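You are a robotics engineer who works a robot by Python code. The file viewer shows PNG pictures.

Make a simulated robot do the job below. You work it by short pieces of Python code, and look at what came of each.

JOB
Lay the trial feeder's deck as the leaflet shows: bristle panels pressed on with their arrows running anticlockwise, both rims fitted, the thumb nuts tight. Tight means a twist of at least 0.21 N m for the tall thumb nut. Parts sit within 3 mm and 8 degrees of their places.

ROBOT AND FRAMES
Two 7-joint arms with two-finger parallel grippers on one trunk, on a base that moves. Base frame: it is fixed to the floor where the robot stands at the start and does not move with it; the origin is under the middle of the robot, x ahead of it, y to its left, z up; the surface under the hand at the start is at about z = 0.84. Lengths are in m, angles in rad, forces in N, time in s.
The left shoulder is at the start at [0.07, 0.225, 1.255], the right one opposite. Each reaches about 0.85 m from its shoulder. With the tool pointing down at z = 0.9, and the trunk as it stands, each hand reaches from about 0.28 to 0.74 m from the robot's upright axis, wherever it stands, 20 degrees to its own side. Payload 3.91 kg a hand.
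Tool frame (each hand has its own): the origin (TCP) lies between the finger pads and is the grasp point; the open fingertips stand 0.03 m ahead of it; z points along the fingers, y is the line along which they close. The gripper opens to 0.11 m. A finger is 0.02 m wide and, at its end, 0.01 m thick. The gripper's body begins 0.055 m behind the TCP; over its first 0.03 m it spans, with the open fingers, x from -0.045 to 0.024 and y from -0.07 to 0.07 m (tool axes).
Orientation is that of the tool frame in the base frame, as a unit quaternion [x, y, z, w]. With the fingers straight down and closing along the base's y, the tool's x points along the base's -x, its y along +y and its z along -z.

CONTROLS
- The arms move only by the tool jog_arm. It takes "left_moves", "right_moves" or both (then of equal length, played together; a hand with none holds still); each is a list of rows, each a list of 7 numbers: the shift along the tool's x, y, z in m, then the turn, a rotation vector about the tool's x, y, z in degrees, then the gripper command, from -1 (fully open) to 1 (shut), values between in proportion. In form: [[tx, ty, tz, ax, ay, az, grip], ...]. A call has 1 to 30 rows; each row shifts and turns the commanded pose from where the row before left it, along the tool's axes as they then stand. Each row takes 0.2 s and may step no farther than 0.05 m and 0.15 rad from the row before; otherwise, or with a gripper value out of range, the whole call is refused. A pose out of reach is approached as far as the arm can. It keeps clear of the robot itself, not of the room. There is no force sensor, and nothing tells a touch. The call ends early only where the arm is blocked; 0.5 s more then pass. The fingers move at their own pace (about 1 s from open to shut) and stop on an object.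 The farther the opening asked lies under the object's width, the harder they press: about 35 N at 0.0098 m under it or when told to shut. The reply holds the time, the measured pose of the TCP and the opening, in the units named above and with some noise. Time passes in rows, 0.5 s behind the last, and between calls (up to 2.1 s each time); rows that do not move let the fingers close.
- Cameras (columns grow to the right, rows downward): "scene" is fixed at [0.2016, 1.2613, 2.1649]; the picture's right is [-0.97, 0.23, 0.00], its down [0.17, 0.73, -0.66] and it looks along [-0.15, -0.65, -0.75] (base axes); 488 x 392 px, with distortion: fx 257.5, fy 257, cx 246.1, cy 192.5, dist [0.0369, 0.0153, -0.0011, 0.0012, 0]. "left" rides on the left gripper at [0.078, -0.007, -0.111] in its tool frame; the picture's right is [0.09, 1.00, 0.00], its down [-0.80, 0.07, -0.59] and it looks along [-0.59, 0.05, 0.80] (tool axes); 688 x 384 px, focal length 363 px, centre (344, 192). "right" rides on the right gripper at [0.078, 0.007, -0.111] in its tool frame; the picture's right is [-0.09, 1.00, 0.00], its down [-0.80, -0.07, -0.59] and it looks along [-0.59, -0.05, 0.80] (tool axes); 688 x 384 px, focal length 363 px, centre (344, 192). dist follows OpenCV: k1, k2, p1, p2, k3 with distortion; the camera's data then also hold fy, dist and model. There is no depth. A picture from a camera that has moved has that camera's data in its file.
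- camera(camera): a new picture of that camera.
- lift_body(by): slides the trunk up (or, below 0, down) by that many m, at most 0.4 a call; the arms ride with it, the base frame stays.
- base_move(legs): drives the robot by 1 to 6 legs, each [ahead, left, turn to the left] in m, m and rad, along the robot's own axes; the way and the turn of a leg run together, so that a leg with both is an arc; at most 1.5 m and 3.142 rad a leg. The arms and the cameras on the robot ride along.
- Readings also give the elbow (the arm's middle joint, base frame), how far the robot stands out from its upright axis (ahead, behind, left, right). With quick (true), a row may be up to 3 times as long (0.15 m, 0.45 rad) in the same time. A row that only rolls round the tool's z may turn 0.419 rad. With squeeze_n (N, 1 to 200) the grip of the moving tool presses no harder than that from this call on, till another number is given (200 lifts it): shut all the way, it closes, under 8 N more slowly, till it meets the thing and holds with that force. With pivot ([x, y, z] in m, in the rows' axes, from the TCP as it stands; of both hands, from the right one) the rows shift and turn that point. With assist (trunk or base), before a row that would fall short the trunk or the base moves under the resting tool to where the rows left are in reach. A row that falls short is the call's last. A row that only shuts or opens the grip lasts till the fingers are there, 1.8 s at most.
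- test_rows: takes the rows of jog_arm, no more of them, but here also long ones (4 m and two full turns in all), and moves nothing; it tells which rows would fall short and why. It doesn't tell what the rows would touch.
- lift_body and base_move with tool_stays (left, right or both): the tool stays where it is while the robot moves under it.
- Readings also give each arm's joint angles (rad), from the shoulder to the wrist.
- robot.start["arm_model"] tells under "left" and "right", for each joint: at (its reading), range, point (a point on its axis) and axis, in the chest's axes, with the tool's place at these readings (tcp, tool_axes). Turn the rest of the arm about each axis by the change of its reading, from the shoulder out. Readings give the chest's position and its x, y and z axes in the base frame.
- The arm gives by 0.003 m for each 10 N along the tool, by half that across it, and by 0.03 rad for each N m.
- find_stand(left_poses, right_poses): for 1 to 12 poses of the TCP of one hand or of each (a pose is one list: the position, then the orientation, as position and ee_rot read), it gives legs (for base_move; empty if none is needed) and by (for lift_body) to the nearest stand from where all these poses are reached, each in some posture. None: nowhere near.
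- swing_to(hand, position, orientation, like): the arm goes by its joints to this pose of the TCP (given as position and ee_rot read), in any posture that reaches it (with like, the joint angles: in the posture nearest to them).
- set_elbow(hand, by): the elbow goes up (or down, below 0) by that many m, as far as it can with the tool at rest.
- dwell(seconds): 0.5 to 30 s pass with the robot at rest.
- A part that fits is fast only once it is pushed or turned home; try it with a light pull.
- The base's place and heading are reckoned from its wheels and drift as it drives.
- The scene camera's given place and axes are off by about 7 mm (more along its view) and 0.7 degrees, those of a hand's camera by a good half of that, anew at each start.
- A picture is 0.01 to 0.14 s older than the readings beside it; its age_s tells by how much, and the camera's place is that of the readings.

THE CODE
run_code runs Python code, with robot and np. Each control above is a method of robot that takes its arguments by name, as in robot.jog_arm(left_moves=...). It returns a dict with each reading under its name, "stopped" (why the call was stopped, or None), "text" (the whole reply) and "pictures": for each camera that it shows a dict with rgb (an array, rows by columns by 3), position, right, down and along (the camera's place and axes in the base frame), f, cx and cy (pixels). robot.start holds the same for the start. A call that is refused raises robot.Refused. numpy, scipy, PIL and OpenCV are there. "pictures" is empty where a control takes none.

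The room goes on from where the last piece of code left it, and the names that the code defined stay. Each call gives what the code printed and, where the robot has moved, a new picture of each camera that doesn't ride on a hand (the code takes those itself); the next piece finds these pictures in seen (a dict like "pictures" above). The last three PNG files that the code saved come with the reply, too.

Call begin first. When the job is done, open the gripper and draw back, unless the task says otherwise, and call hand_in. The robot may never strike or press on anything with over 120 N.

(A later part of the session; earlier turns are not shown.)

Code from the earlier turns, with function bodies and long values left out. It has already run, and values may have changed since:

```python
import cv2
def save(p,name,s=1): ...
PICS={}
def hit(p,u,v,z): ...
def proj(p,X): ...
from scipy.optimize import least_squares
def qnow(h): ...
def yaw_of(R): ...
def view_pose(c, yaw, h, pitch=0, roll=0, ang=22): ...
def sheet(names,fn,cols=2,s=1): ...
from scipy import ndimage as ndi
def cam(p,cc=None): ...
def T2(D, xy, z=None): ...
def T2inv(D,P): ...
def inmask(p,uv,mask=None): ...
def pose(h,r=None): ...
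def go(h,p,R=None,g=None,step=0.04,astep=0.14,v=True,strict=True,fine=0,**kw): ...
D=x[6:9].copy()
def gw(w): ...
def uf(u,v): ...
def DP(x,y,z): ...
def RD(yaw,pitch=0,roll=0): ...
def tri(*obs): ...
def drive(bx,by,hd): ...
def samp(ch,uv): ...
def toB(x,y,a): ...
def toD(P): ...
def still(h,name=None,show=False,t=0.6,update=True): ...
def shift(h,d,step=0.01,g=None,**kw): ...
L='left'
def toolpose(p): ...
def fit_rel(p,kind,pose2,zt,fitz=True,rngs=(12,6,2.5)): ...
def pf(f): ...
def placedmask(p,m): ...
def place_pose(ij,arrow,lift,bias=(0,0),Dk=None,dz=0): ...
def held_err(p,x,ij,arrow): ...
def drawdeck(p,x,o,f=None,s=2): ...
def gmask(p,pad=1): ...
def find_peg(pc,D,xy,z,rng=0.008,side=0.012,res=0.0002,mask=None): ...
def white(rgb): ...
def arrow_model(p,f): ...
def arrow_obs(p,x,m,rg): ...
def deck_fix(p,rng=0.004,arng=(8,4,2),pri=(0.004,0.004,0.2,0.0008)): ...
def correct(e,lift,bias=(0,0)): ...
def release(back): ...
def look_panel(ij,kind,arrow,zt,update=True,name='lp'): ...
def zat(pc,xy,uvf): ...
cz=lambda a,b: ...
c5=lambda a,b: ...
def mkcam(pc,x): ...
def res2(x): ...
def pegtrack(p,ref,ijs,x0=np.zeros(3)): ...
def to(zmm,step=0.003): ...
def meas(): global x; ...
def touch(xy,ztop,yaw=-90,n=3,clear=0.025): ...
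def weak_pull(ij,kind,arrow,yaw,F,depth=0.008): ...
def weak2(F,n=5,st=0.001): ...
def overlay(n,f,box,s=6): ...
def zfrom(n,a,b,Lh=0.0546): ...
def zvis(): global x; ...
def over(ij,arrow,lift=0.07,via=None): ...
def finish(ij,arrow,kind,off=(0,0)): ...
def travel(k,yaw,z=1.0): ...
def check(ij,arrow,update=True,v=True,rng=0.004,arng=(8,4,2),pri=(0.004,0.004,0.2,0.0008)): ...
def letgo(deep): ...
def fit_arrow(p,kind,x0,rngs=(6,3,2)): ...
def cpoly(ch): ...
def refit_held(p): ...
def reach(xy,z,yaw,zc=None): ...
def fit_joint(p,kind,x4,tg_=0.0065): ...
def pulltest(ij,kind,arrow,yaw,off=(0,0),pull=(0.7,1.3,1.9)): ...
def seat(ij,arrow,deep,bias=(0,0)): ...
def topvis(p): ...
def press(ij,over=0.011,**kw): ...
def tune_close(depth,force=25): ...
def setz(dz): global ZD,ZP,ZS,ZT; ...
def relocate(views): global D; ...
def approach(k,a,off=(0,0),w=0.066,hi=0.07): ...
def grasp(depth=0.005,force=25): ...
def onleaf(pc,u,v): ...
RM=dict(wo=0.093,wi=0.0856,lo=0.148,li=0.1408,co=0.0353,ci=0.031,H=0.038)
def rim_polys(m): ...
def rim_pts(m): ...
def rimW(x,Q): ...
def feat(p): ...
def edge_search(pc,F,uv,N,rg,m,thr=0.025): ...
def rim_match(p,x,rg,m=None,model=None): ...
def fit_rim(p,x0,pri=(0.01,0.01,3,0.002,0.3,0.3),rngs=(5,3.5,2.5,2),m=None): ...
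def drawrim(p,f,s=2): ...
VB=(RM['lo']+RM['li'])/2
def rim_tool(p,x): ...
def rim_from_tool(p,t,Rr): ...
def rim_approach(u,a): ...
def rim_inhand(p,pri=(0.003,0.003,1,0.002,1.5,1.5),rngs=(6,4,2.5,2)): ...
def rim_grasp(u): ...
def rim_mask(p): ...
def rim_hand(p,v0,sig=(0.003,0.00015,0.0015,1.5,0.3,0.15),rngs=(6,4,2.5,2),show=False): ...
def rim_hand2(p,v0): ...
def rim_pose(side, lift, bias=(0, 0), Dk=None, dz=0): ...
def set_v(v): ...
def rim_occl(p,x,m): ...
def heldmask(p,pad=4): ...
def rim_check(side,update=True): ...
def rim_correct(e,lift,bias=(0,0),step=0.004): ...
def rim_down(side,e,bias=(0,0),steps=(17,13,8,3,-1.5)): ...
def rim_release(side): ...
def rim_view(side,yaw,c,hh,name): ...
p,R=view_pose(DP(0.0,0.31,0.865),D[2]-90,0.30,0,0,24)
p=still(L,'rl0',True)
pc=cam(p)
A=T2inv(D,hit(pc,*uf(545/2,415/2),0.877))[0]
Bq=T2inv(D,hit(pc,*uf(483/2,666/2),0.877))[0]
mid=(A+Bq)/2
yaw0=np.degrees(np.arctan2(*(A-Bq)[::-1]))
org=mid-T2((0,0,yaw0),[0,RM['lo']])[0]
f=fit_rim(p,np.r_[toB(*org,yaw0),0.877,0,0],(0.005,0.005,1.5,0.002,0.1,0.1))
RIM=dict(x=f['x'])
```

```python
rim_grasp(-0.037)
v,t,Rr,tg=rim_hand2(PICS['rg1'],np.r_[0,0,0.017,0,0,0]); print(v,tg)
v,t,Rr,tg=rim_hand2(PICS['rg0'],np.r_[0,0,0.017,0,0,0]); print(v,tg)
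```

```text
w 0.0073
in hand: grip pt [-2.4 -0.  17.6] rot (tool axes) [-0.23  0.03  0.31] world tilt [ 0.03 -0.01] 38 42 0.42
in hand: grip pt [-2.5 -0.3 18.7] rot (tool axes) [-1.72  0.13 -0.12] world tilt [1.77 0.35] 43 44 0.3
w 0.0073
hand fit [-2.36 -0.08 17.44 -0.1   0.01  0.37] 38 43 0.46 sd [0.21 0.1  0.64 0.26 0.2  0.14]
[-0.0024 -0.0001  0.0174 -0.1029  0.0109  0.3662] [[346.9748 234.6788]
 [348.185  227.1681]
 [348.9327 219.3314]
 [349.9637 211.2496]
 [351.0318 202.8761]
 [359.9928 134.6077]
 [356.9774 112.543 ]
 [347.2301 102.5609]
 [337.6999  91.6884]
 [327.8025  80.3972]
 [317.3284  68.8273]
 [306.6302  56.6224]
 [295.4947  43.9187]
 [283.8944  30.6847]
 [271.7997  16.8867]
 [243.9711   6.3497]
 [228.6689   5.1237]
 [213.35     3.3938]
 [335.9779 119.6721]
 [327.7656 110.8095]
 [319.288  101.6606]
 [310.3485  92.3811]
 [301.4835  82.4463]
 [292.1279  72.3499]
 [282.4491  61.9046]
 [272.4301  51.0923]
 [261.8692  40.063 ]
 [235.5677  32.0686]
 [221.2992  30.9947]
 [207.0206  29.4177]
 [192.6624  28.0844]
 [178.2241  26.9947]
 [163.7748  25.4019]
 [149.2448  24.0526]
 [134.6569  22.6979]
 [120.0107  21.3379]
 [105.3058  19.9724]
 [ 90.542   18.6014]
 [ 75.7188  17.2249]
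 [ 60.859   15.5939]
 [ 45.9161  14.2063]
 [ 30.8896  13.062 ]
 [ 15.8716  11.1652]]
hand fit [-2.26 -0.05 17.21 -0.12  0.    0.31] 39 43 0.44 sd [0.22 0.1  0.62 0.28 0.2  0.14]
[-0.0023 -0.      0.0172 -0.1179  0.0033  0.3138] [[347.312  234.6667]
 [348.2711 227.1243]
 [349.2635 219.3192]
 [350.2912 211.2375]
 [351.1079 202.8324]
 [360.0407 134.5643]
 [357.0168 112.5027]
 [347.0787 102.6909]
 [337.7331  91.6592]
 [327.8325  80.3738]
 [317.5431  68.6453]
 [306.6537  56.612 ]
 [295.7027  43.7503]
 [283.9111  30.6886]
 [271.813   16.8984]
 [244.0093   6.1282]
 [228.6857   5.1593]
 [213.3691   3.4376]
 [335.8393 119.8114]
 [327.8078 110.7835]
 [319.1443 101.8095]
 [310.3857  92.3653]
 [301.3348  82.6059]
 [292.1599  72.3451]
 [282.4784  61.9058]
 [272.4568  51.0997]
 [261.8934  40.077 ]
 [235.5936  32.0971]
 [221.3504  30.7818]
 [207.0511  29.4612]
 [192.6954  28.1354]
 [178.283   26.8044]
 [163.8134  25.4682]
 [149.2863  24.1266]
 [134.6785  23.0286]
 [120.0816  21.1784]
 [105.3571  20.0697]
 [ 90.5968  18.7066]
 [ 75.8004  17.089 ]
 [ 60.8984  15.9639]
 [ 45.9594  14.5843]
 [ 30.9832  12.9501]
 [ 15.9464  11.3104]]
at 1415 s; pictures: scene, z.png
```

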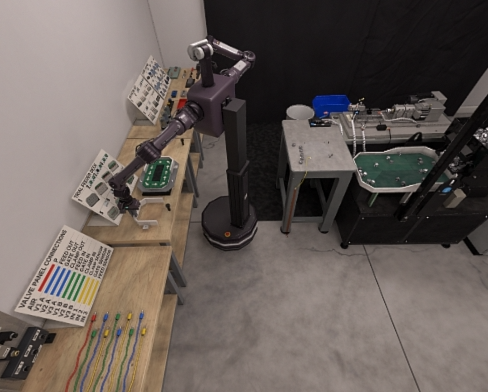

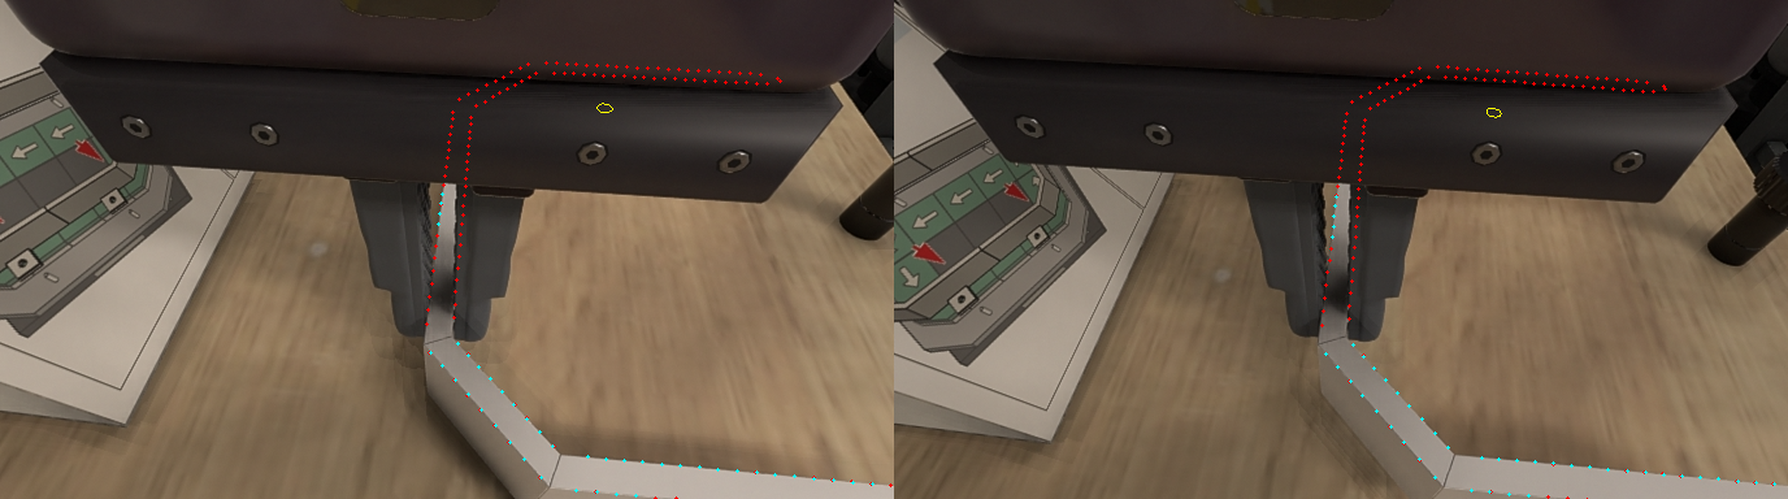

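```python
set_v(np.r_[-0.0023,-0.00005,0.0173,0,0,0.3]); RIM['held']=True
p0,R0=pose(L); print(toD(p0),p0[2],yaw_of(R0)-D[2])
shift(L,[0,0,1.02-p0[2]],0.012)
p=still(L,'rg2'); v,t,Rr,tg=rim_hand2(p,RIM['v']); print(p['w'])
pp,RR=rim_pose(1,0.06,(0,0.002)); print(toD(pp),pp[2],yaw_of(RR)-D[2]); print(qnow(L))
save(np.ascontiguousarray(p['rgb'][::-1,::-1]),'z.png',2)
```

```text
[ 0.0729  0.3518 14.8755] 0.9145596957529358 -89.80787276409856
hand fit [-2.33 -0.12 17.44 -0.13  0.    0.35] 35 43 0.51 sd [0.21 0.11 0.63 0.3  0.2  0.14]
0.0073
[-0.0393  0.1477 14.9732] 1.0122292958519987 0.29999999999999716
[ 0.922  1.723 -1.401  1.438 -1.11   0.148  0.195]
at 1417 s; pictures: scene, z.png
```

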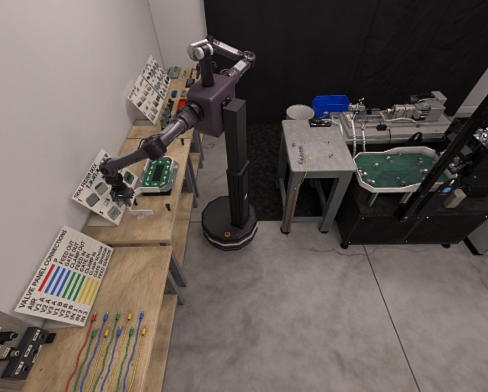

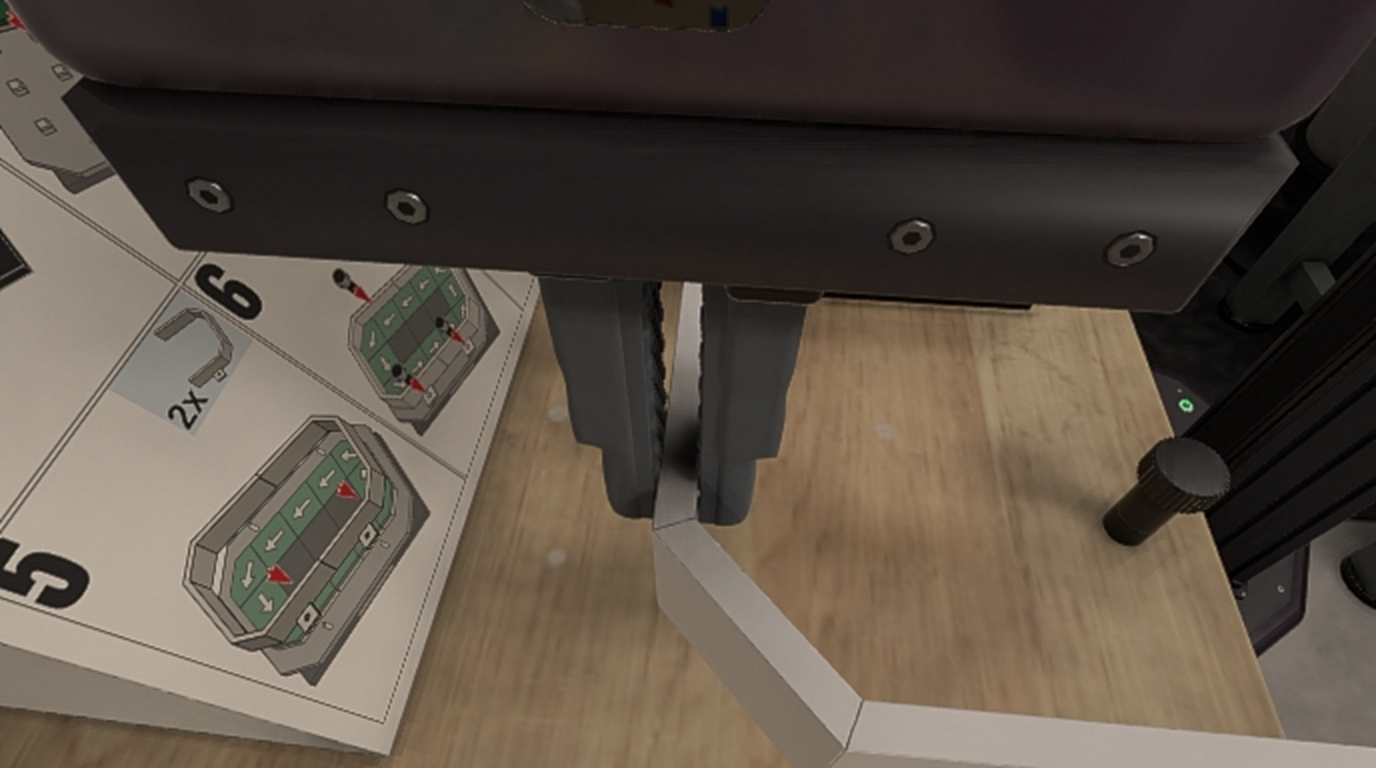

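```python
pp,RR=rim_pose(1,0.068,(0,0.002))
go(L,pp,RR,step=0.02,astep=0.1)
e=rim_check(1); print(qnow(L))
v,t,Rr,tg=rim_hand2(RIM['last'][0],RIM['v'])
save(np.ascontiguousarray(RIM['last'][0]['rgb'][::-1,::-1]),'z.png',2)
```

```text
left [ 0.503  -0.0081  1.0202] dev [-2.5 -1.3 -0.8] rdev [-0.24 -0.09 -0.35] w 0.0073 q [ 1.02  1.75 -1.49  2.21 -1.13 -0.2   2.42]
err [-1.75  0.3  68.92 -0.32] tilt [-0.21 -0.1 ] deck off [ 1.2  0.2 -0.1 -0.2] give -0.1 [((1, 0), 32, 0.37), ((1, 1), 32, 0.4), ((1, -1), 32, 0.38), ((1, 2), 22, 0.31), ((1, -2), 5, 0.25), ((0, 2), 32, 0.26), ((-1, 2), 7, 0.23), ((-1, 1), 28, 0.26), ((-1, 0), 28, 0.27), ((-1, -1), 8, 0.32)]
[ 1.019  1.751 -1.494  2.215 -1.127 -0.195  2.423]
hand fit [-2.12 -0.07 17.01 -0.01  0.    0.29] 35 41 0.6 sd [0.21 0.1  0.64 0.2  0.2  0.13]
at 1422 s; pictures: scene, z.png
```

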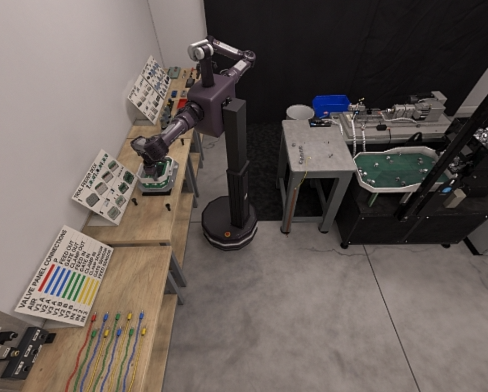

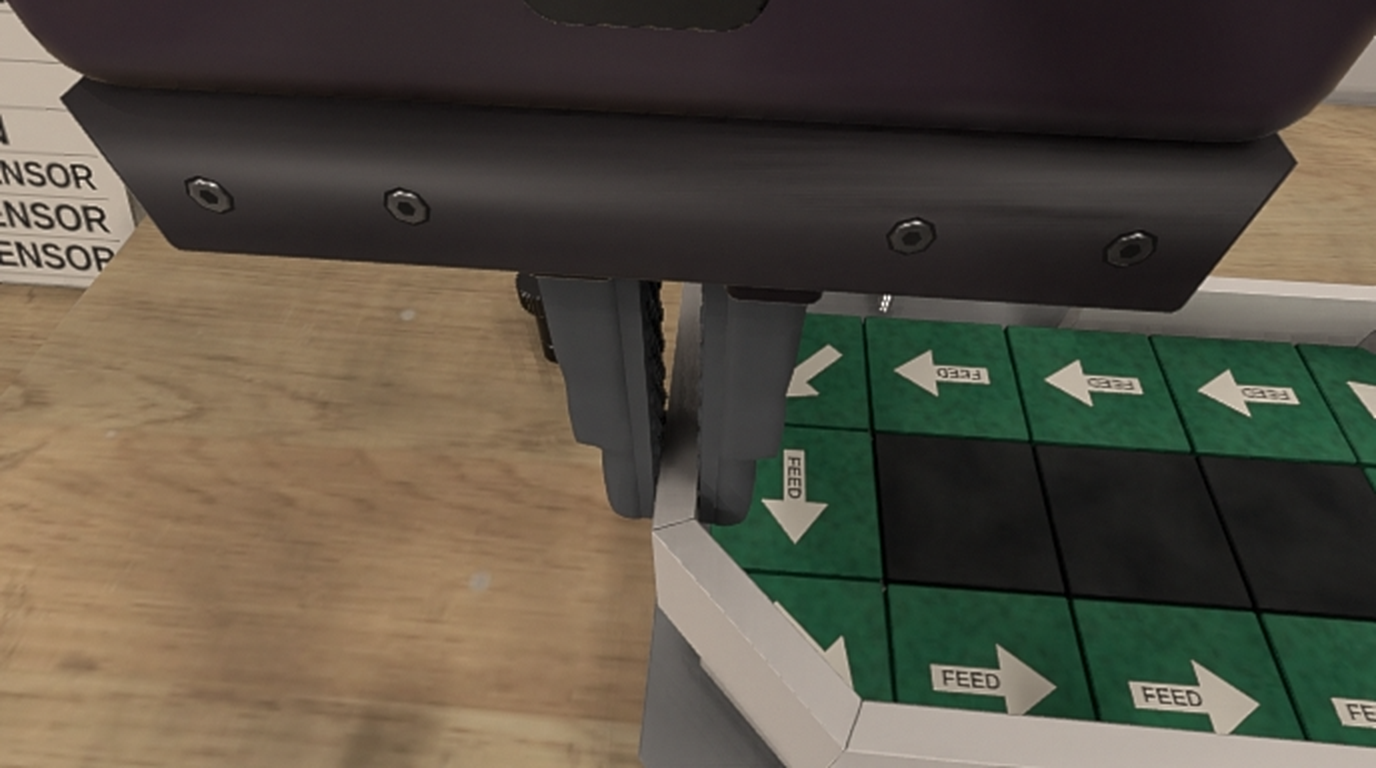

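```python
rim_correct(e,46,(0,2.5)); e=rim_check(1)
rim_correct(e,44,(0,2.5)); e=rim_check(1)
rim_correct(e,32,(0,2.2),0.003); e=rim_check(1,False); v,_,_,_=rim_hand(RIM['last'][0],RIM['v'],sig=(0.003,0.0002,0.0015,1.5,0.5,0.3))
rim_correct(e,25,(0,0.8),0.003); e=rim_check(1,False); v,_,_,_=rim_hand(RIM['last'][0],RIM['v'],sig=(0.003,0.0002,0.0015,1.5,0.5,0.3))
rim_correct(e,21.5,(0,0.7),0.002); e=rim_check(1,False)
save(np.ascontiguousarray(RIM['last'][0]['rgb'][::-1,::-1]),'z.png',2)
```

```text
err [ 0.54  2.9  45.87  0.18] tilt [0.02 0.12] deck off [ 0.7  0.4 -0.1  0. ] give 0.5 [((1, 0), 30, 0.37), ((1, 1), 32, 0.38), ((1, -1), 30, 0.39), ((1, 2), 22, 0.3), ((0, 2), 32, 0.33), ((-1, 2), 22, 0.23), ((-1, 1), 32, 0.23), ((-1, 0), 32, 0.27)]
err [ 0.3   2.36 44.11  0.2 ] tilt [0.03 0.06] deck off [-0.   0.6  0.  -0.7] give 0.4 [((1, 0), 32, 0.36), ((1, 1), 32, 0.36), ((1, -1), 32, 0.36), ((1, 2), 20, 0.31), ((0, 2), 32, 0.27), ((-1, 2), 25, 0.19), ((-1, 1), 32, 0.24), ((-1, 0), 32, 0.28)]
err [-0.41  1.94 32.27 -0.35] tilt [-0.06 -0.02] deck off [ 0.3  0.9 -0.  -0.4] give 0.6 [((1, 0), 18, 0.31), ((1, 1), 16, 0.21), ((1, -1), 27, 0.38), ((1, 2), 8, 0.25), ((0, 2), 32, 0.29), ((-1, 2), 31, 0.22), ((-1, 1), 32, 0.27), ((-1, 0), 32, 0.25)]
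hand fit [-2.17  0.01 17.31  0.07  0.03  0.27] 42 43 0.26 sd [0.22 0.1  0.63 0.72 0.47 0.21]
err [-0.23  0.95 25.16  0.05] tilt [-0.16  0.11] deck off [ 1.4  0.8 -0.  -0.1] give 0.2 [((1, 0), 8, 0.35), ((1, -1), 22, 0.37), ((1, 2), 5, 0.32), ((0, 2), 31, 0.3), ((-1, 2), 32, 0.22), ((-1, 1), 32, 0.24), ((-1, 0), 31, 0.24)]
hand fit [-2.19 -0.01 17.38  0.01  0.02  0.26] 41 42 0.26 sd [0.23 0.1  0.64 0.72 0.47 0.21]
err [ 0.18  0.26 21.22  0.05] tilt [-0.1   0.06] deck off [-0.1  1.5 -0.1 -1.1] give 0.1 [((1, -1), 22, 0.37), ((0, 2), 30, 0.25), ((-1, 2), 33, 0.18), ((-1, 1), 32, 0.24), ((-1, 0), 28, 0.26)]
at 1430 s; pictures: scene, z.png
```

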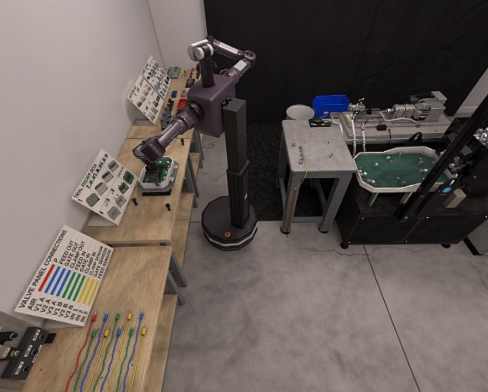

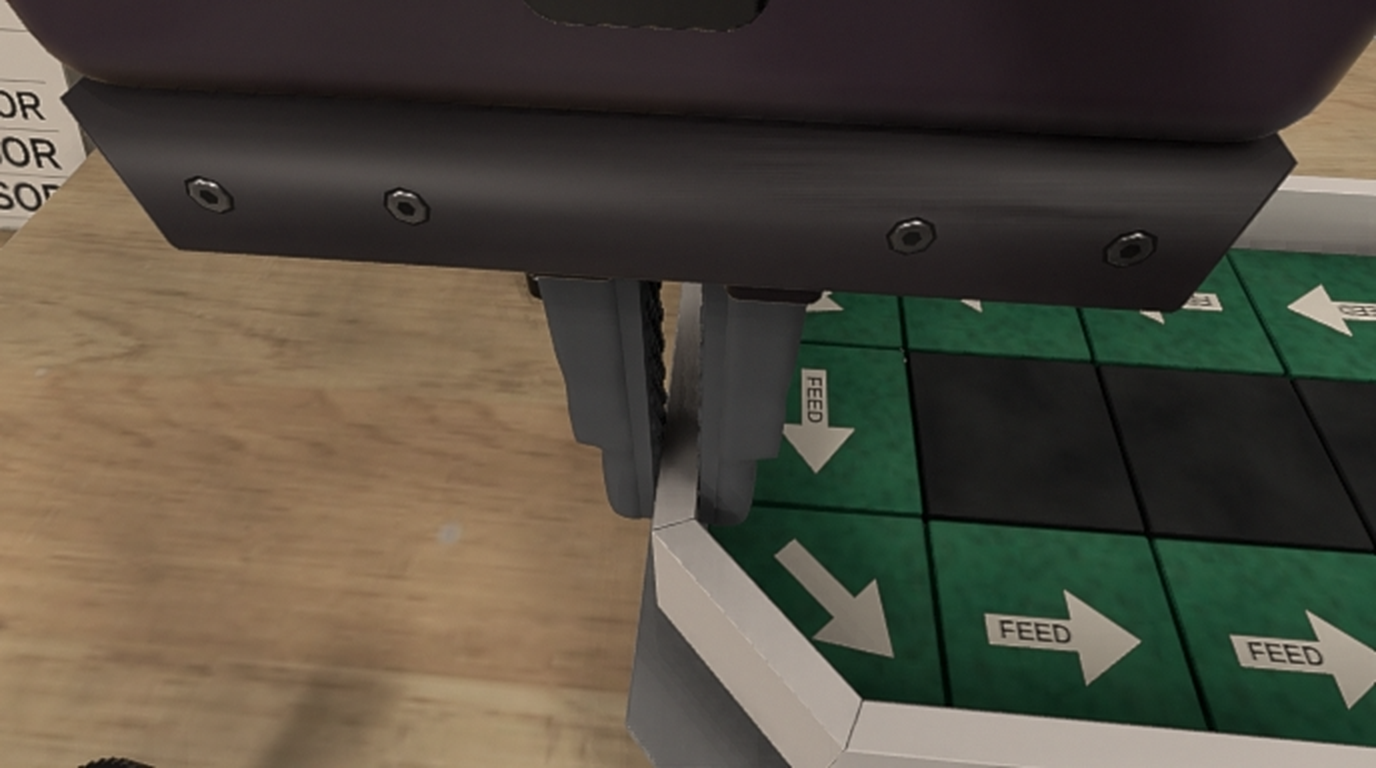

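```python
ok=rim_down(1,e,(0,0.6)); print(ok)
save(np.ascontiguousarray(RIM['last'][0]['rgb'][::-1,::-1]),'z.png',2)
```

```text
err [-0.31  1.04 16.97 -0.03] tilt [-0.34 -0.01] deck off [ 0.2 -0.9 -0.   0.1] give 0.7 [((1, -1), 17, 0.47), ((0, 2), 31, 0.31), ((-1, 2), 33, 0.21), ((-1, 1), 32, 0.22), ((-1, 0), 25, 0.27)]
hand fit [-2.27 -0.01 17.31 -0.05 -0.05  0.29] 40 42 0.31 sd [0.23 0.09 0.64 0.73 0.48 0.21]
err [-0.54  0.61 13.74  0.04] tilt [-0.28  0.05] deck off [-0.1  0.6 -0.  -0.2] give 1.7 [((1, -1), 15, 0.35), ((0, 2), 31, 0.27), ((-1, 2), 33, 0.26), ((-1, 1), 32, 0.24), ((-1, 0), 24, 0.31)]
hand fit [-2.11  0.15 16.84 -0.66 -0.08  0.09] 39 43 0.36 sd [0.24 0.14 0.73 0.82 0.49 0.23]
err [-0.41  0.7   8.87  0.07] tilt [-0.33  0.04] deck off [ 0.3 -0.5 -0.  -0.7] give 1.5 [((1, -1), 8, 0.18), ((0, 2), 31, 0.29), ((-1, 2), 33, 0.23), ((-1, 1), 32, 0.25), ((-1, 0), 19, 0.31)]
hand fit [-2.13  0.08 16.91 -0.42 -0.12  0.15] 39 43 0.45 sd [0.23 0.11 0.66 0.74 0.5  0.21]
err [0.19 0.72 3.05 0.1 ] tilt [-0.18  0.05] deck off [-0.1  0.7 -0.2 -0.6] give -0.2 [((1, 0), 5, 0.39), ((1, -1), 7, 0.24), ((0, 2), 31, 0.31), ((-1, 2), 33, 0.26), ((-1, 1), 32, 0.27), ((-1, 0), 15, 0.3)]
hand fit [-2.19  0.01 17.15 -0.   -0.05  0.27] 40 43 0.37 sd [0.23 0.1  0.65 0.74 0.48 0.21]
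err [-0.1   0.73  0.7   0.07] tilt [-0.18  0.03] deck off [ 0.1  1.4 -0.1 -1.1] give 2.4 [((1, 0), 5, 0.37), ((1, -1), 6, 0.32), ((0, 2), 31, 0.27), ((-1, 2), 33, 0.24), ((-1, 1), 32, 0.24), ((-1, 0), 14, 0.33)]
hand fit [-2.23  0.04 17.14 -0.07 -0.1   0.26] 40 42 0.37 sd [0.24 0.11 0.66 0.77 0.5  0.22]
True
at 1438 s; pictures: scene, z.png
```

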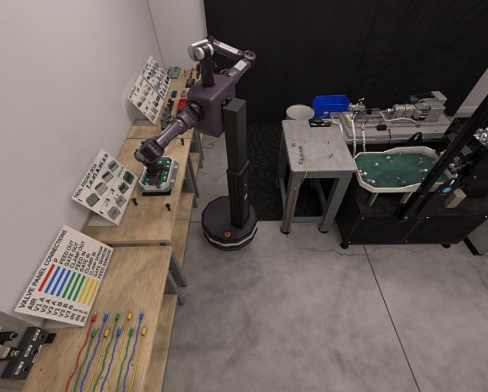

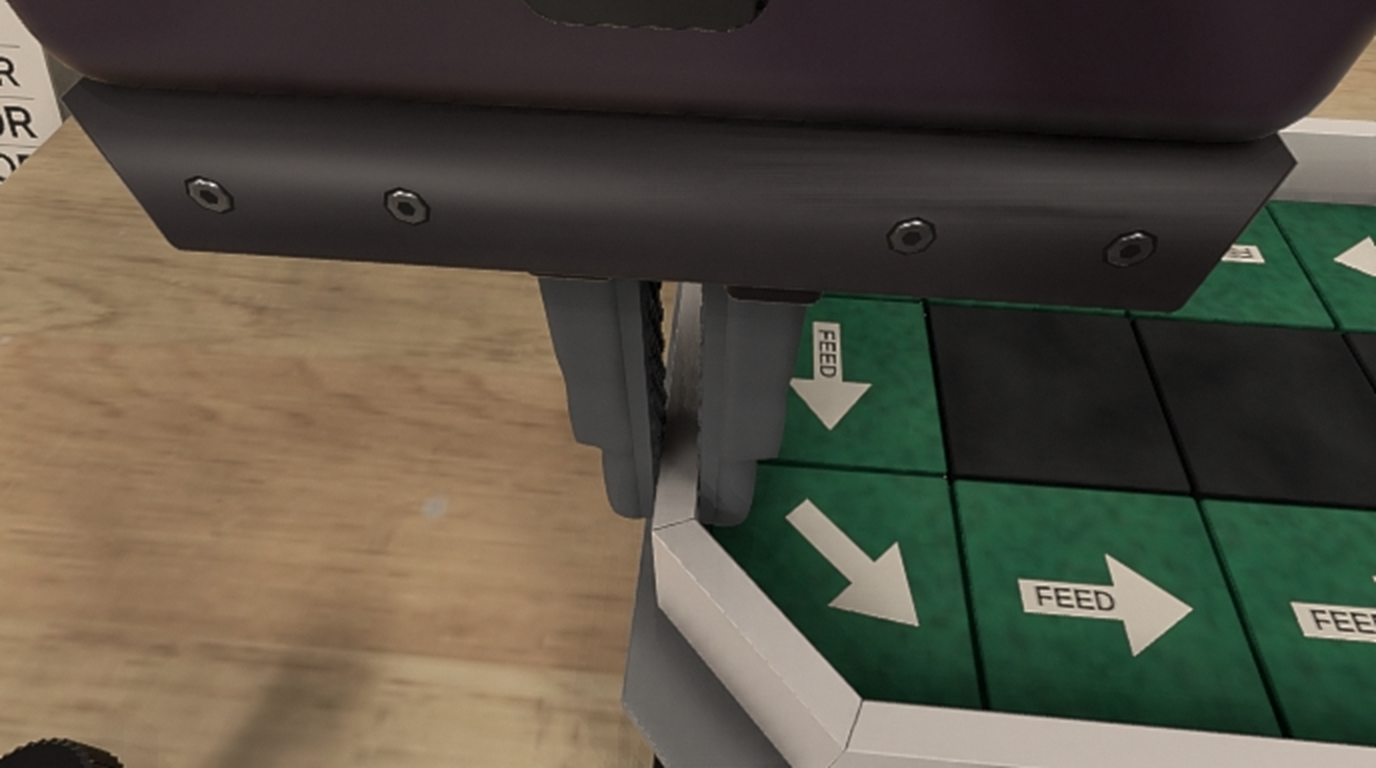

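```python
rim_release(1)
shift(L,[0,0,0.04],0.02)
rim_view([-1,1],0,(-0.02,0.0),0.26,'rv2')
print(qnow(L))
```

```text
err [-0.14  0.7   0.56  0.06] tilt [-0.09  0.04] deck off [ 0.1  1.3 -0.1 -1.1] give 6.4 [((1, 0), 5, 0.35), ((1, -1), 6, 0.31), ((0, 2), 31, 0.28), ((-1, 2), 33, 0.24), ((-1, 1), 32, 0.31), ((-1, 0), 13, 0.28)]
STOP None ['left hand out of reach, approached as far as the arm can: row 4 (row 4: joint 5, 7 at its end (1 is at the shoulder); short by 0.009 m and 0.0 rad)']
!! [0.4514, -0.1378, 1.068] [1.276, 1.311, -1.491, 2.335, -1.471, -0.194, 3.011]
Traceback (most recent call last):
  File "code120", line 3, in <module>
    rim_view([-1,1],0,(-0.02,0.0),0.26,'rv2')
    ~~~~~~~~^^^^^^^^^^^^^^^^^^^^^^^^^^^^^^^^^
  File "code111", line 7, in rim_view
    p,R=view_pose(DP(*c,0.92),D[2]+yaw,hh,0,0,24); go(L,p,R,g=-1,v=False); p=still(L,name); x,o=deck_fix(p,pri=(0.004,0.004,0.4,0.0015)); out=[]
                                                   ~~^^^^^^^^^^^^^^^^^^^^
  File "code23", line 40, in go
    if strict: raise Bad()
               ^^^^^^^^^^^
Bad
at 1445 s; pictures: scene
```

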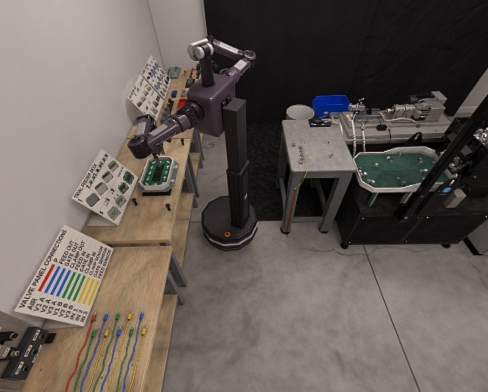

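```python
p=still(L,'rv2a'); save(np.ascontiguousarray(p['rgb'][::-1,::-1]),'a.png',2)
rim_view([-1,1],-90,(0.0,0.0),0.30,'rv2')
print(qnow(L))
```

```text
side -1 origin [ 0.54 -0.06] top over deck 40.4 yaw 0.04 tilt [-0.16  0.16] 146 146 0.16
side 1 origin [-0.07  1.39] top over deck 40.1 yaw 0.12 tilt [-0.06 -0.23] 74 74 0.16
[ 1.866  1.443 -1.943  2.213 -1.477 -0.017  1.192]
at 1450 s; pictures: scene, a.png, rv2.png
```

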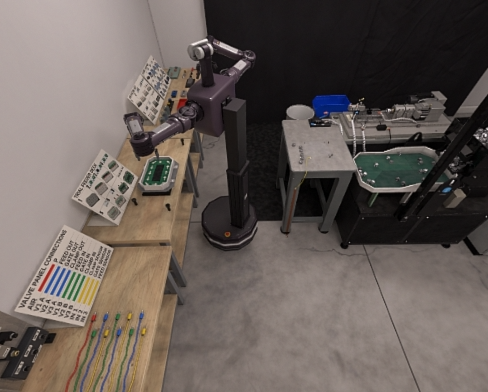

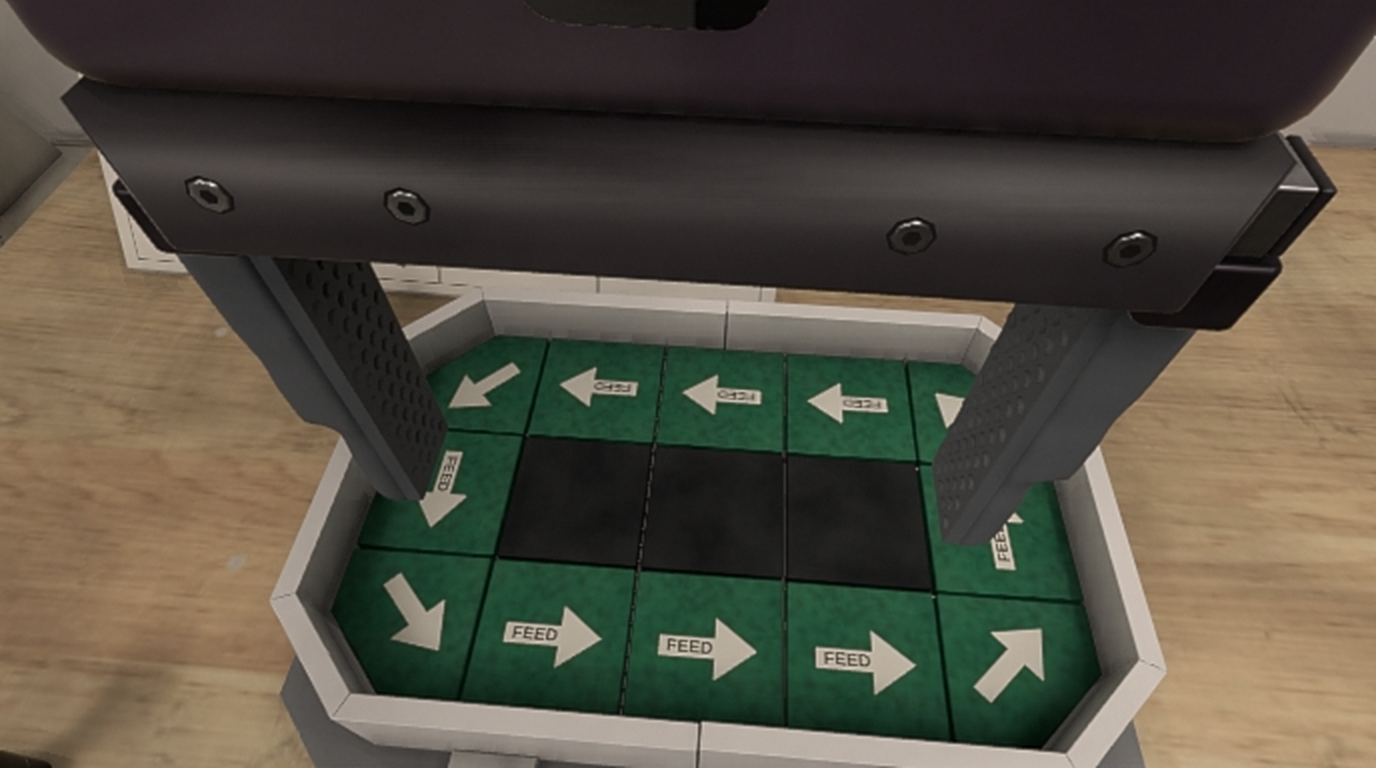

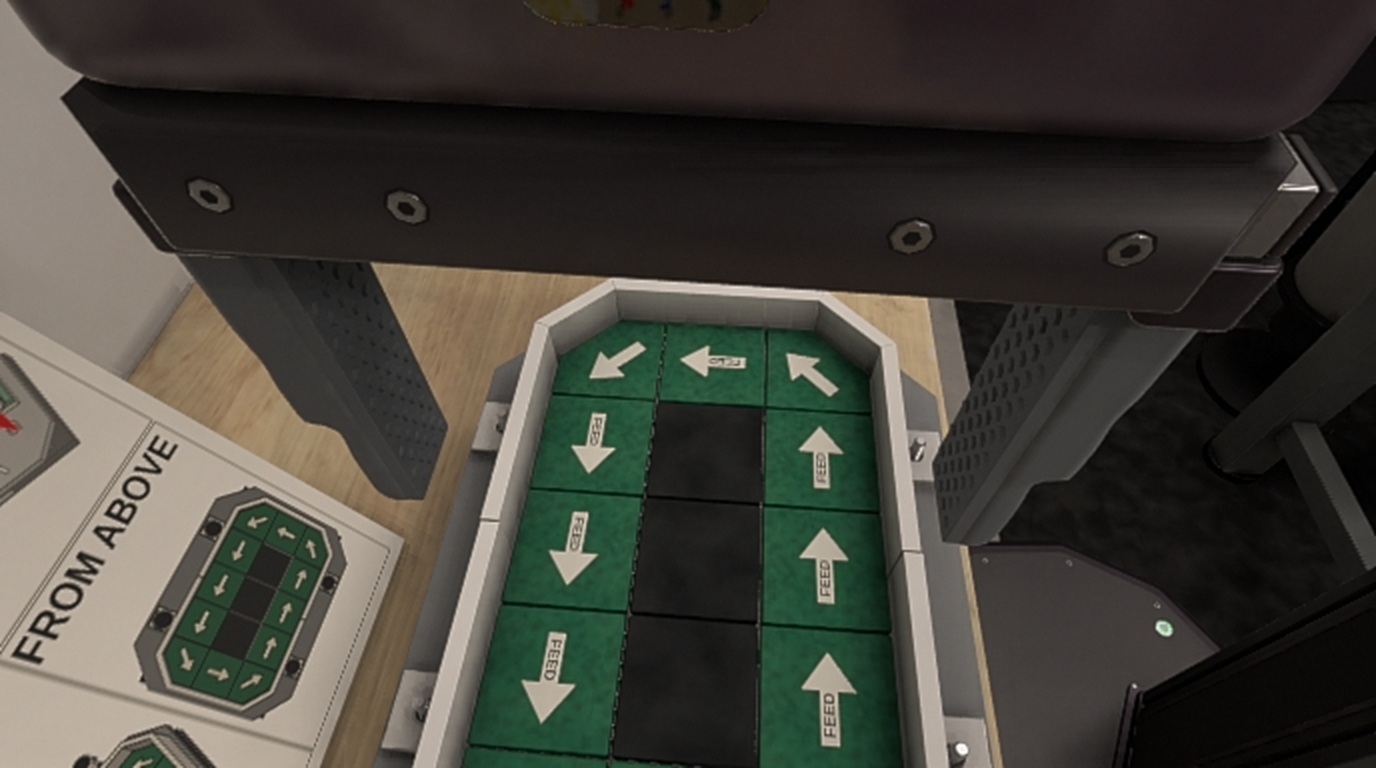

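```python
p,R=view_pose(DP(-0.10,0.27,0.875),D[2]-90,0.20,0,0,28); print(toD(p),p[2]); go(L,p,R,g=-1); pa=still(L,'n1a')
save(np.ascontiguousarray(pa['rgb'][::-1,::-1]),'a.png',2)
```

```text
[-0.1     0.2983 14.9249] 0.964
left [0.4804 0.1527 0.964 ] dev [-0.6  2.  -1.1] rdev [-0.09 -0.07 -0.17] w 0.1098 q [ 1.4   2.12 -2.1   2.   -0.92 -0.18  0.21]
at 1453 s; pictures: scene, a.png
```

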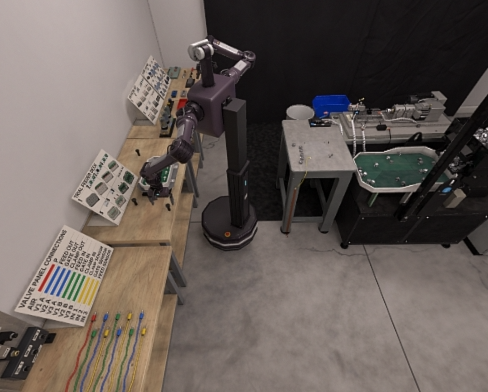

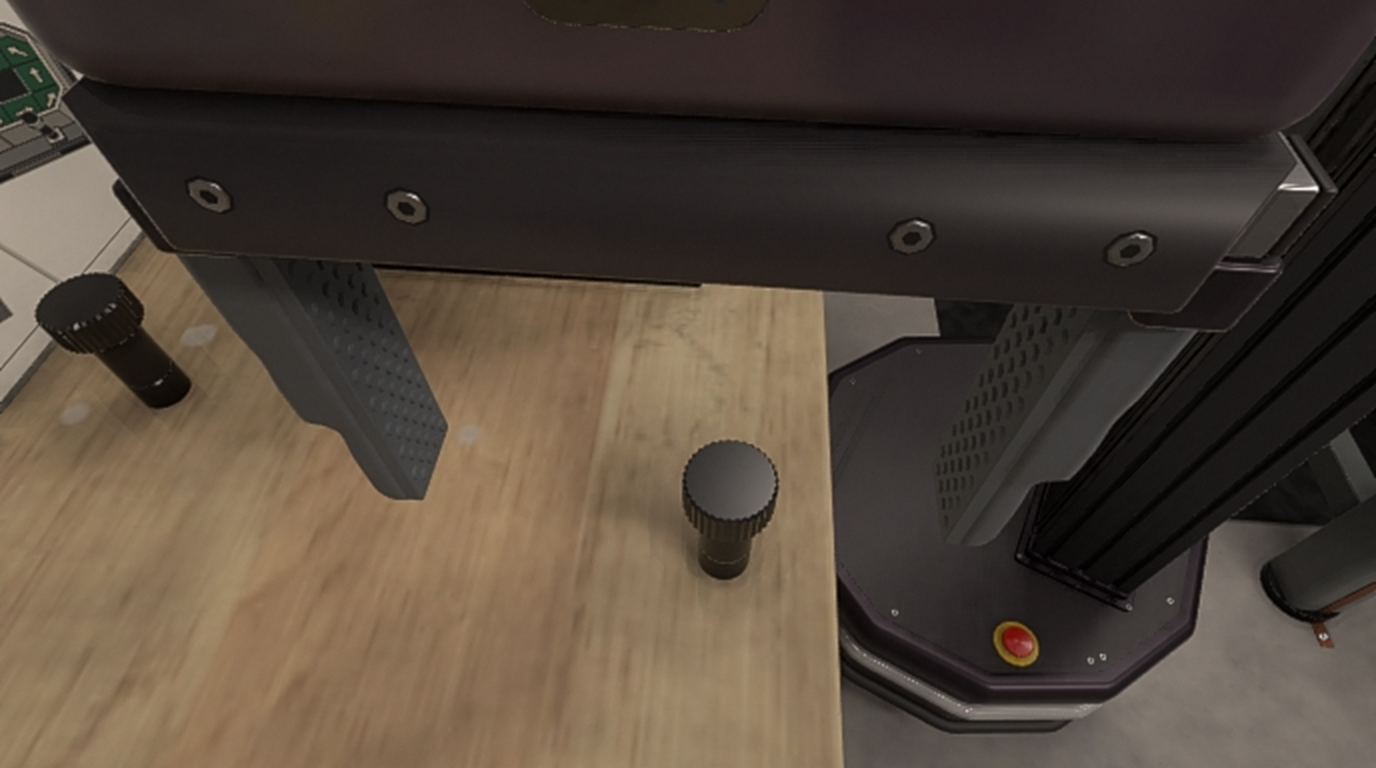

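```python
for nm,c,yaw,h,ang in [('n1b',(-0.105,0.275),-20,0.20,36),('n1c',(-0.105,0.275),-160,0.20,36),('n2a',(0.1175,0.2225),-60,0.20,36)]:
    p,R=view_pose(DP(*c,0.865),D[2]+yaw,h+0.02,0,0,ang); print(toD(p),p[2]); go(L,p,R,g=-1); pa=still(L,nm)
sheet(['n1b','n1c','n2a','n1a'],'a.png',2,1.3)
```

```text
[-0.1819  0.303  14.9349] 0.974
left [0.402 0.177 0.974] dev [ 0.3 -1.4  0.2] rdev [ 0.   -0.    0.24] w 0.1098 q [ 1.26  2.35 -2.13  2.16 -0.78 -0.21  1.31]
[-0.0281  0.303  14.9349] 0.974
left [0.5513 0.1399 0.974 ] dev [ 1.  -1.4  1.1] rdev [-0.45 -0.14  0.27] w 0.1098 q [ 0.97  1.9  -1.7   1.85 -0.84  0.   -0.85]
[ 0.0766  0.2934 14.9349] 0.974
left [0.6506 0.1053 0.974 ] dev [-1.8  1.3 -0.5] rdev [-0.02  0.16 -0.19] w 0.1098 q [ 1.06  1.62 -1.6   1.5  -1.03  0.06  0.85]
at 1464 s; pictures: scene, a.png
```

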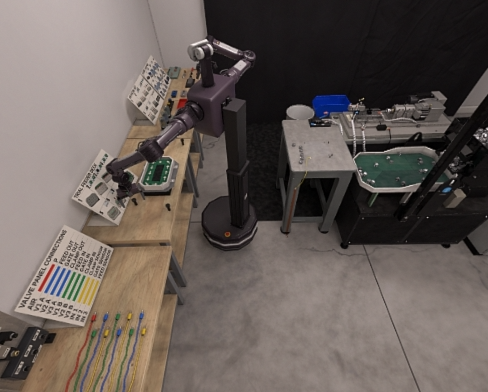

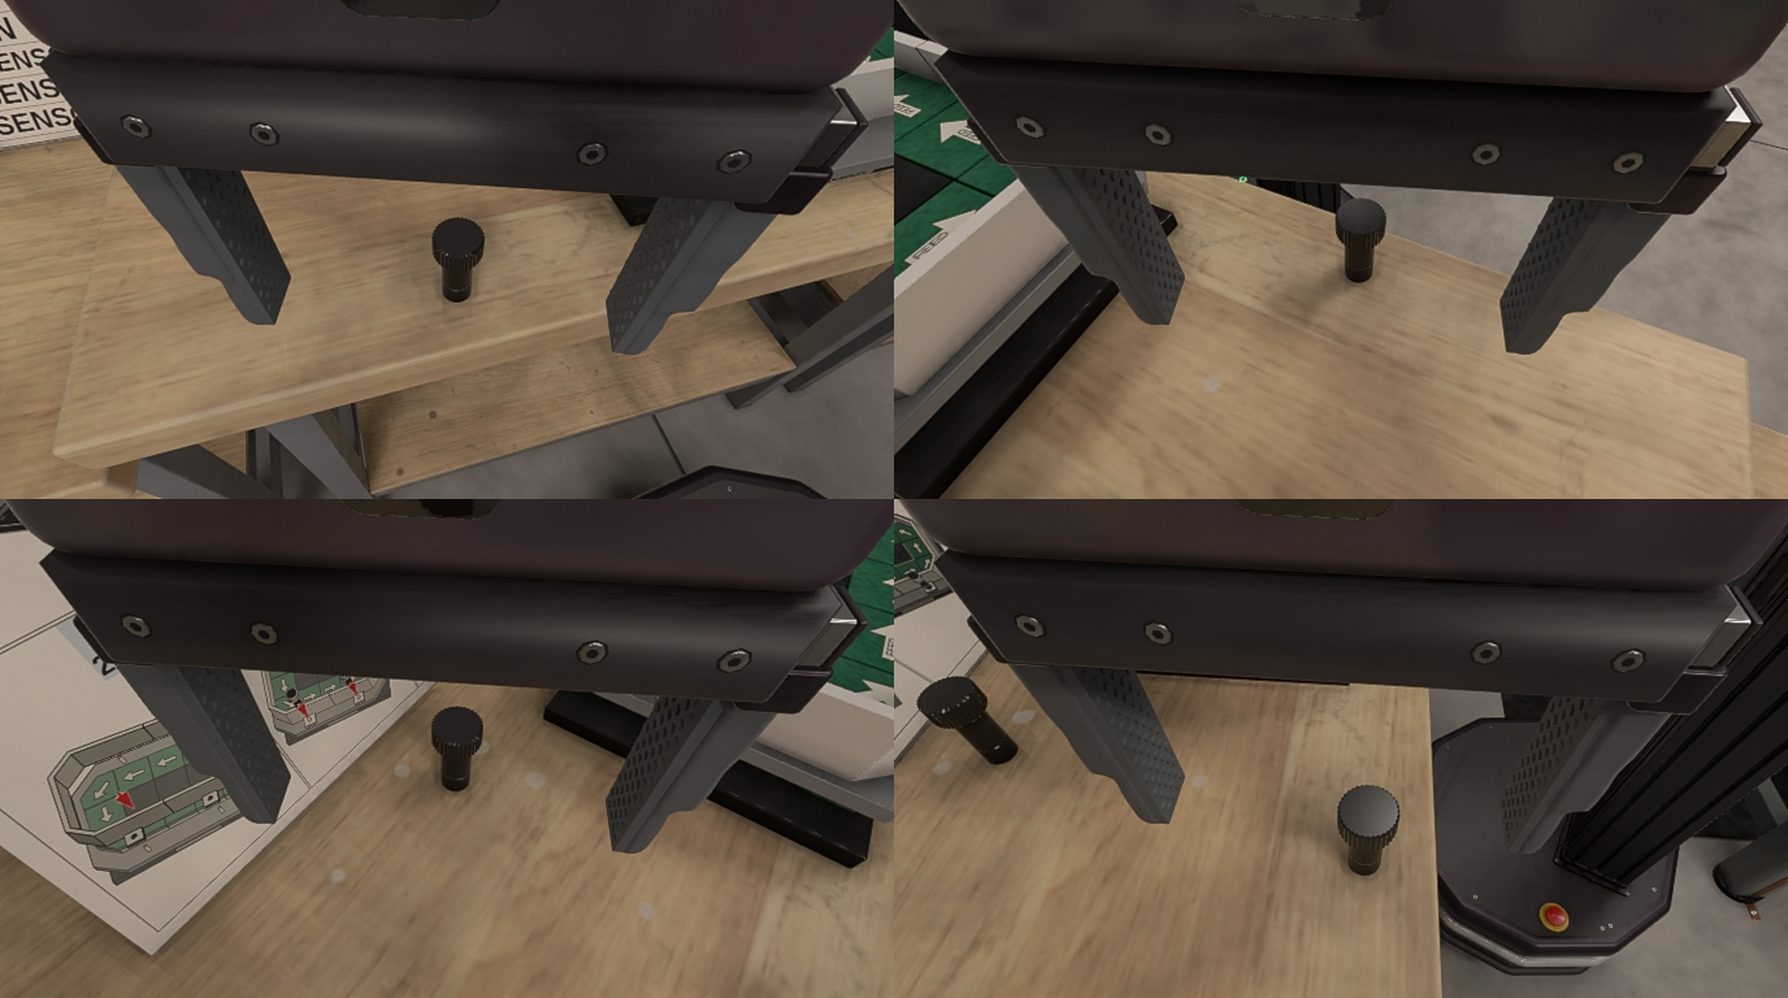

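```python
NM=dict(rh=0.013,hh=0.012,rs=0.008,H=0.048)
def nut_outline(pc,base,ax,m,n=40):
    # returns list of param descriptors (r key, height frac, azimuth offset) for silhouette points; azimuth 0 = toward camera
    o=np.array(pc['position']); d=o-base; e1=d-ax*(d@ax); dist=np.linalg.norm(e1); e1/=dist; e2=np.cross(ax,e1)
    P=[];T=[];lab=[]
    def pt(r,h,a): return base+ax*h+r*(np.cos(a)*e1+np.sin(a)*e2)
    def tg(a): return -np.sin(a)*e1+np.cos(a)*e2
    ah=np.arccos(m['rh']/dist); as_=np.arccos(m['rs']/dist)
    for a in np.linspace(ah+0.1,2*np.pi-ah-0.1,n//2): P.append(pt(m['rh'],m['H'],a)); T.append(tg(a)); lab.append(0)
    for sg in (1,-1):
        for f in np.linspace(0.15,0.85,5): P.append(pt(m['rh'],m['H']-f*m['hh'],sg*ah)); T.append(ax); lab.append(1)
        for a in np.linspace(0.85,ah-0.1,5): P.append(pt(m['rh'],m['H']-m['hh'],sg*a)); T.append(tg(sg*a)); lab.append(2)
        for f in np.linspace(0.05,0.72,12): P.append(pt(m['rs'],f*(m['H']-m['hh']),sg*as_)); T.append(ax); lab.append(3)
    for a in np.linspace(-as_+0.1,as_-0.1,n//3): P.append(pt(m['rs'],0,a)); T.append(tg(a)); lab.append(4)
    P=np.array(P);T=np.array(T); uv=proj(pc,P); t2=proj(pc,P+1e-4*T)-uv; t2/=np.linalg.norm(t2,axis=1)[:,None]; N=np.stack([t2[:,1],-t2[:,0]],1)
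    C=proj(pc,base+ax*(np.where(np.array(lab)==4,0.01,np.where(np.array(lab)==3,(P-base)@ax,m['H']-m['hh']/2)))[:,None]); N*=np.sign(((uv-C)*N).sum(1))[:,None]
    return uv,N,np.array(lab)
def lum(p): return p['rgb'].astype(float).mean(2)/255
def dark_edges(pc,uv,N,rg,mask,thr=0.03):
    ss=np.arange(-rg-1,rg+1.01,0.25); prof=samp(lum(pc),uv[:,None]+ss[None,:,None]*N[:,None]); g=ndi.gaussian_filter1d(prof,2.5,axis=1,order=1)*4
    g[:,:4]=0; g[:,-4:]=0; k=g.argmax(1); tg=uv+ss[k][:,None]*N
    return tg,(g.max(1)>thr)&inmask(pc,tg,mask)&inmask(pc,uv,mask)
def fit_nuts(views,xy0,zb=0.839,free=True,rngs=(10,5,2.5,2)):
    keys=['rh','hh','rs','H']; x=np.r_[xy0,zb,[NM[k] for k in keys]]; x0=x.copy(); Z=np.array([0,0,1.])
    pcs=[cam(PICS[n]) for n in views]; ms=[gmask(PICS[n]) for n in views]; x=np.r_[x,np.zeros(3*len(pcs))]; x0=x.copy()
    def ol(x,i): return nut_outline(pcs[i],x[:3]+x[7+3*i:10+3*i],Z,dict(zip(keys,x[3:7])))
    sig=np.r_[0.02,0.02,0.002,np.ones(4)*(0.01 if free else 1e-5),np.ones(3*len(pcs))*0.0007]
    for rg in rngs:
        ob=[]
        for i in range(len(pcs)):
            uv,N,lab=ol(x,i); tg,ok=dark_edges(pcs[i],uv,N,rg,ms[i]); ob.append((tg,ok,N))
        def res(x): return np.concatenate([((ol(x,i)[0]-ob[i][0])*ob[i][2]).sum(1)[ob[i][1]] for i in range(len(pcs))]+[(x-x0)/sig*0.5])
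        s=least_squares(res,x,loss='cauchy',f_scale=max(0.5,rg/4),x_scale=0.001); x=s.x
    n=sum(o[1].sum() for o in ob); e=s.fun[:n]
    ims=[]
    for i,nm in enumerate(views):
        uv,N,lab=ol(x,i); c=uv.mean(0).astype(int); im=cv2.resize(PICS[nm]['rgb'],None,fx=5,fy=5,interpolation=cv2.INTER_CUBIC)
        for q in uv: cv2.circle(im,tuple(int(a) for a in q*5),1,(255,0,0),-1)
        im=cv2.copyMakeBorder(im,300,300,300,300,cv2.BORDER_CONSTANT); ims.append(im[c[1]*5+300-250:c[1]*5+300+250,c[0]*5+300-200:c[0]*5+300+200][::-1,::-1])
    return x,(n,int((abs(e)<0.8).sum()),float(np.sqrt(np.mean(np.minimum(e**2,1))))),ims
print(tri(('n1a',730,478),('n1b',458/1.3*2,236/1.3*2),('n1c',(1361-894)/1.3*2,215/1.3*2)))
c,_=tri(('n1a',730,478),('n1b',458/1.3*2,236/1.3*2),('n1c',(1361-894)/1.3*2,215/1.3*2))
x,info,ims=fit_nuts(['n1a','n1b','n1c'],DP(c[0],c[1],0)[:2]); print(toD(x[:3]),x[2],x[3:]*1000,info)
x2,info,ims2=fit_nuts(['n1a','n2a'],DP(0.1175,0.2225,0)[:2]); print(toD(x2[:3]),x2[2],x2[3:]*1000,info)
save(np.hstack(ims+ims2[:1]),'a.png',1)
```

```text
(array([-0.1118,  0.2756,  0.8933]), [np.float64(0.8), np.float64(0.5), np.float64(0.5)])
[-0.1116  0.2756 14.8007] 0.8397495879616934 [13.6929 10.8921  8.6429 51.9513 -1.2709  0.1966  0.2835  0.2656 -0.0331  0.1524  0.0644 -0.1567 -0.4193] (np.int64(222), 215, 0.2596961569136724)
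[ 0.1159  0.2239 14.7999] 0.8389974284698717 [13.6698 11.6209  8.6471 52.2281 -3.0493 -0.3647  0.5019  0.1589  1.3265 -0.5034] (np.int64(154), 153, 0.19400802265118752)
at 1464 s; pictures: a.png
```

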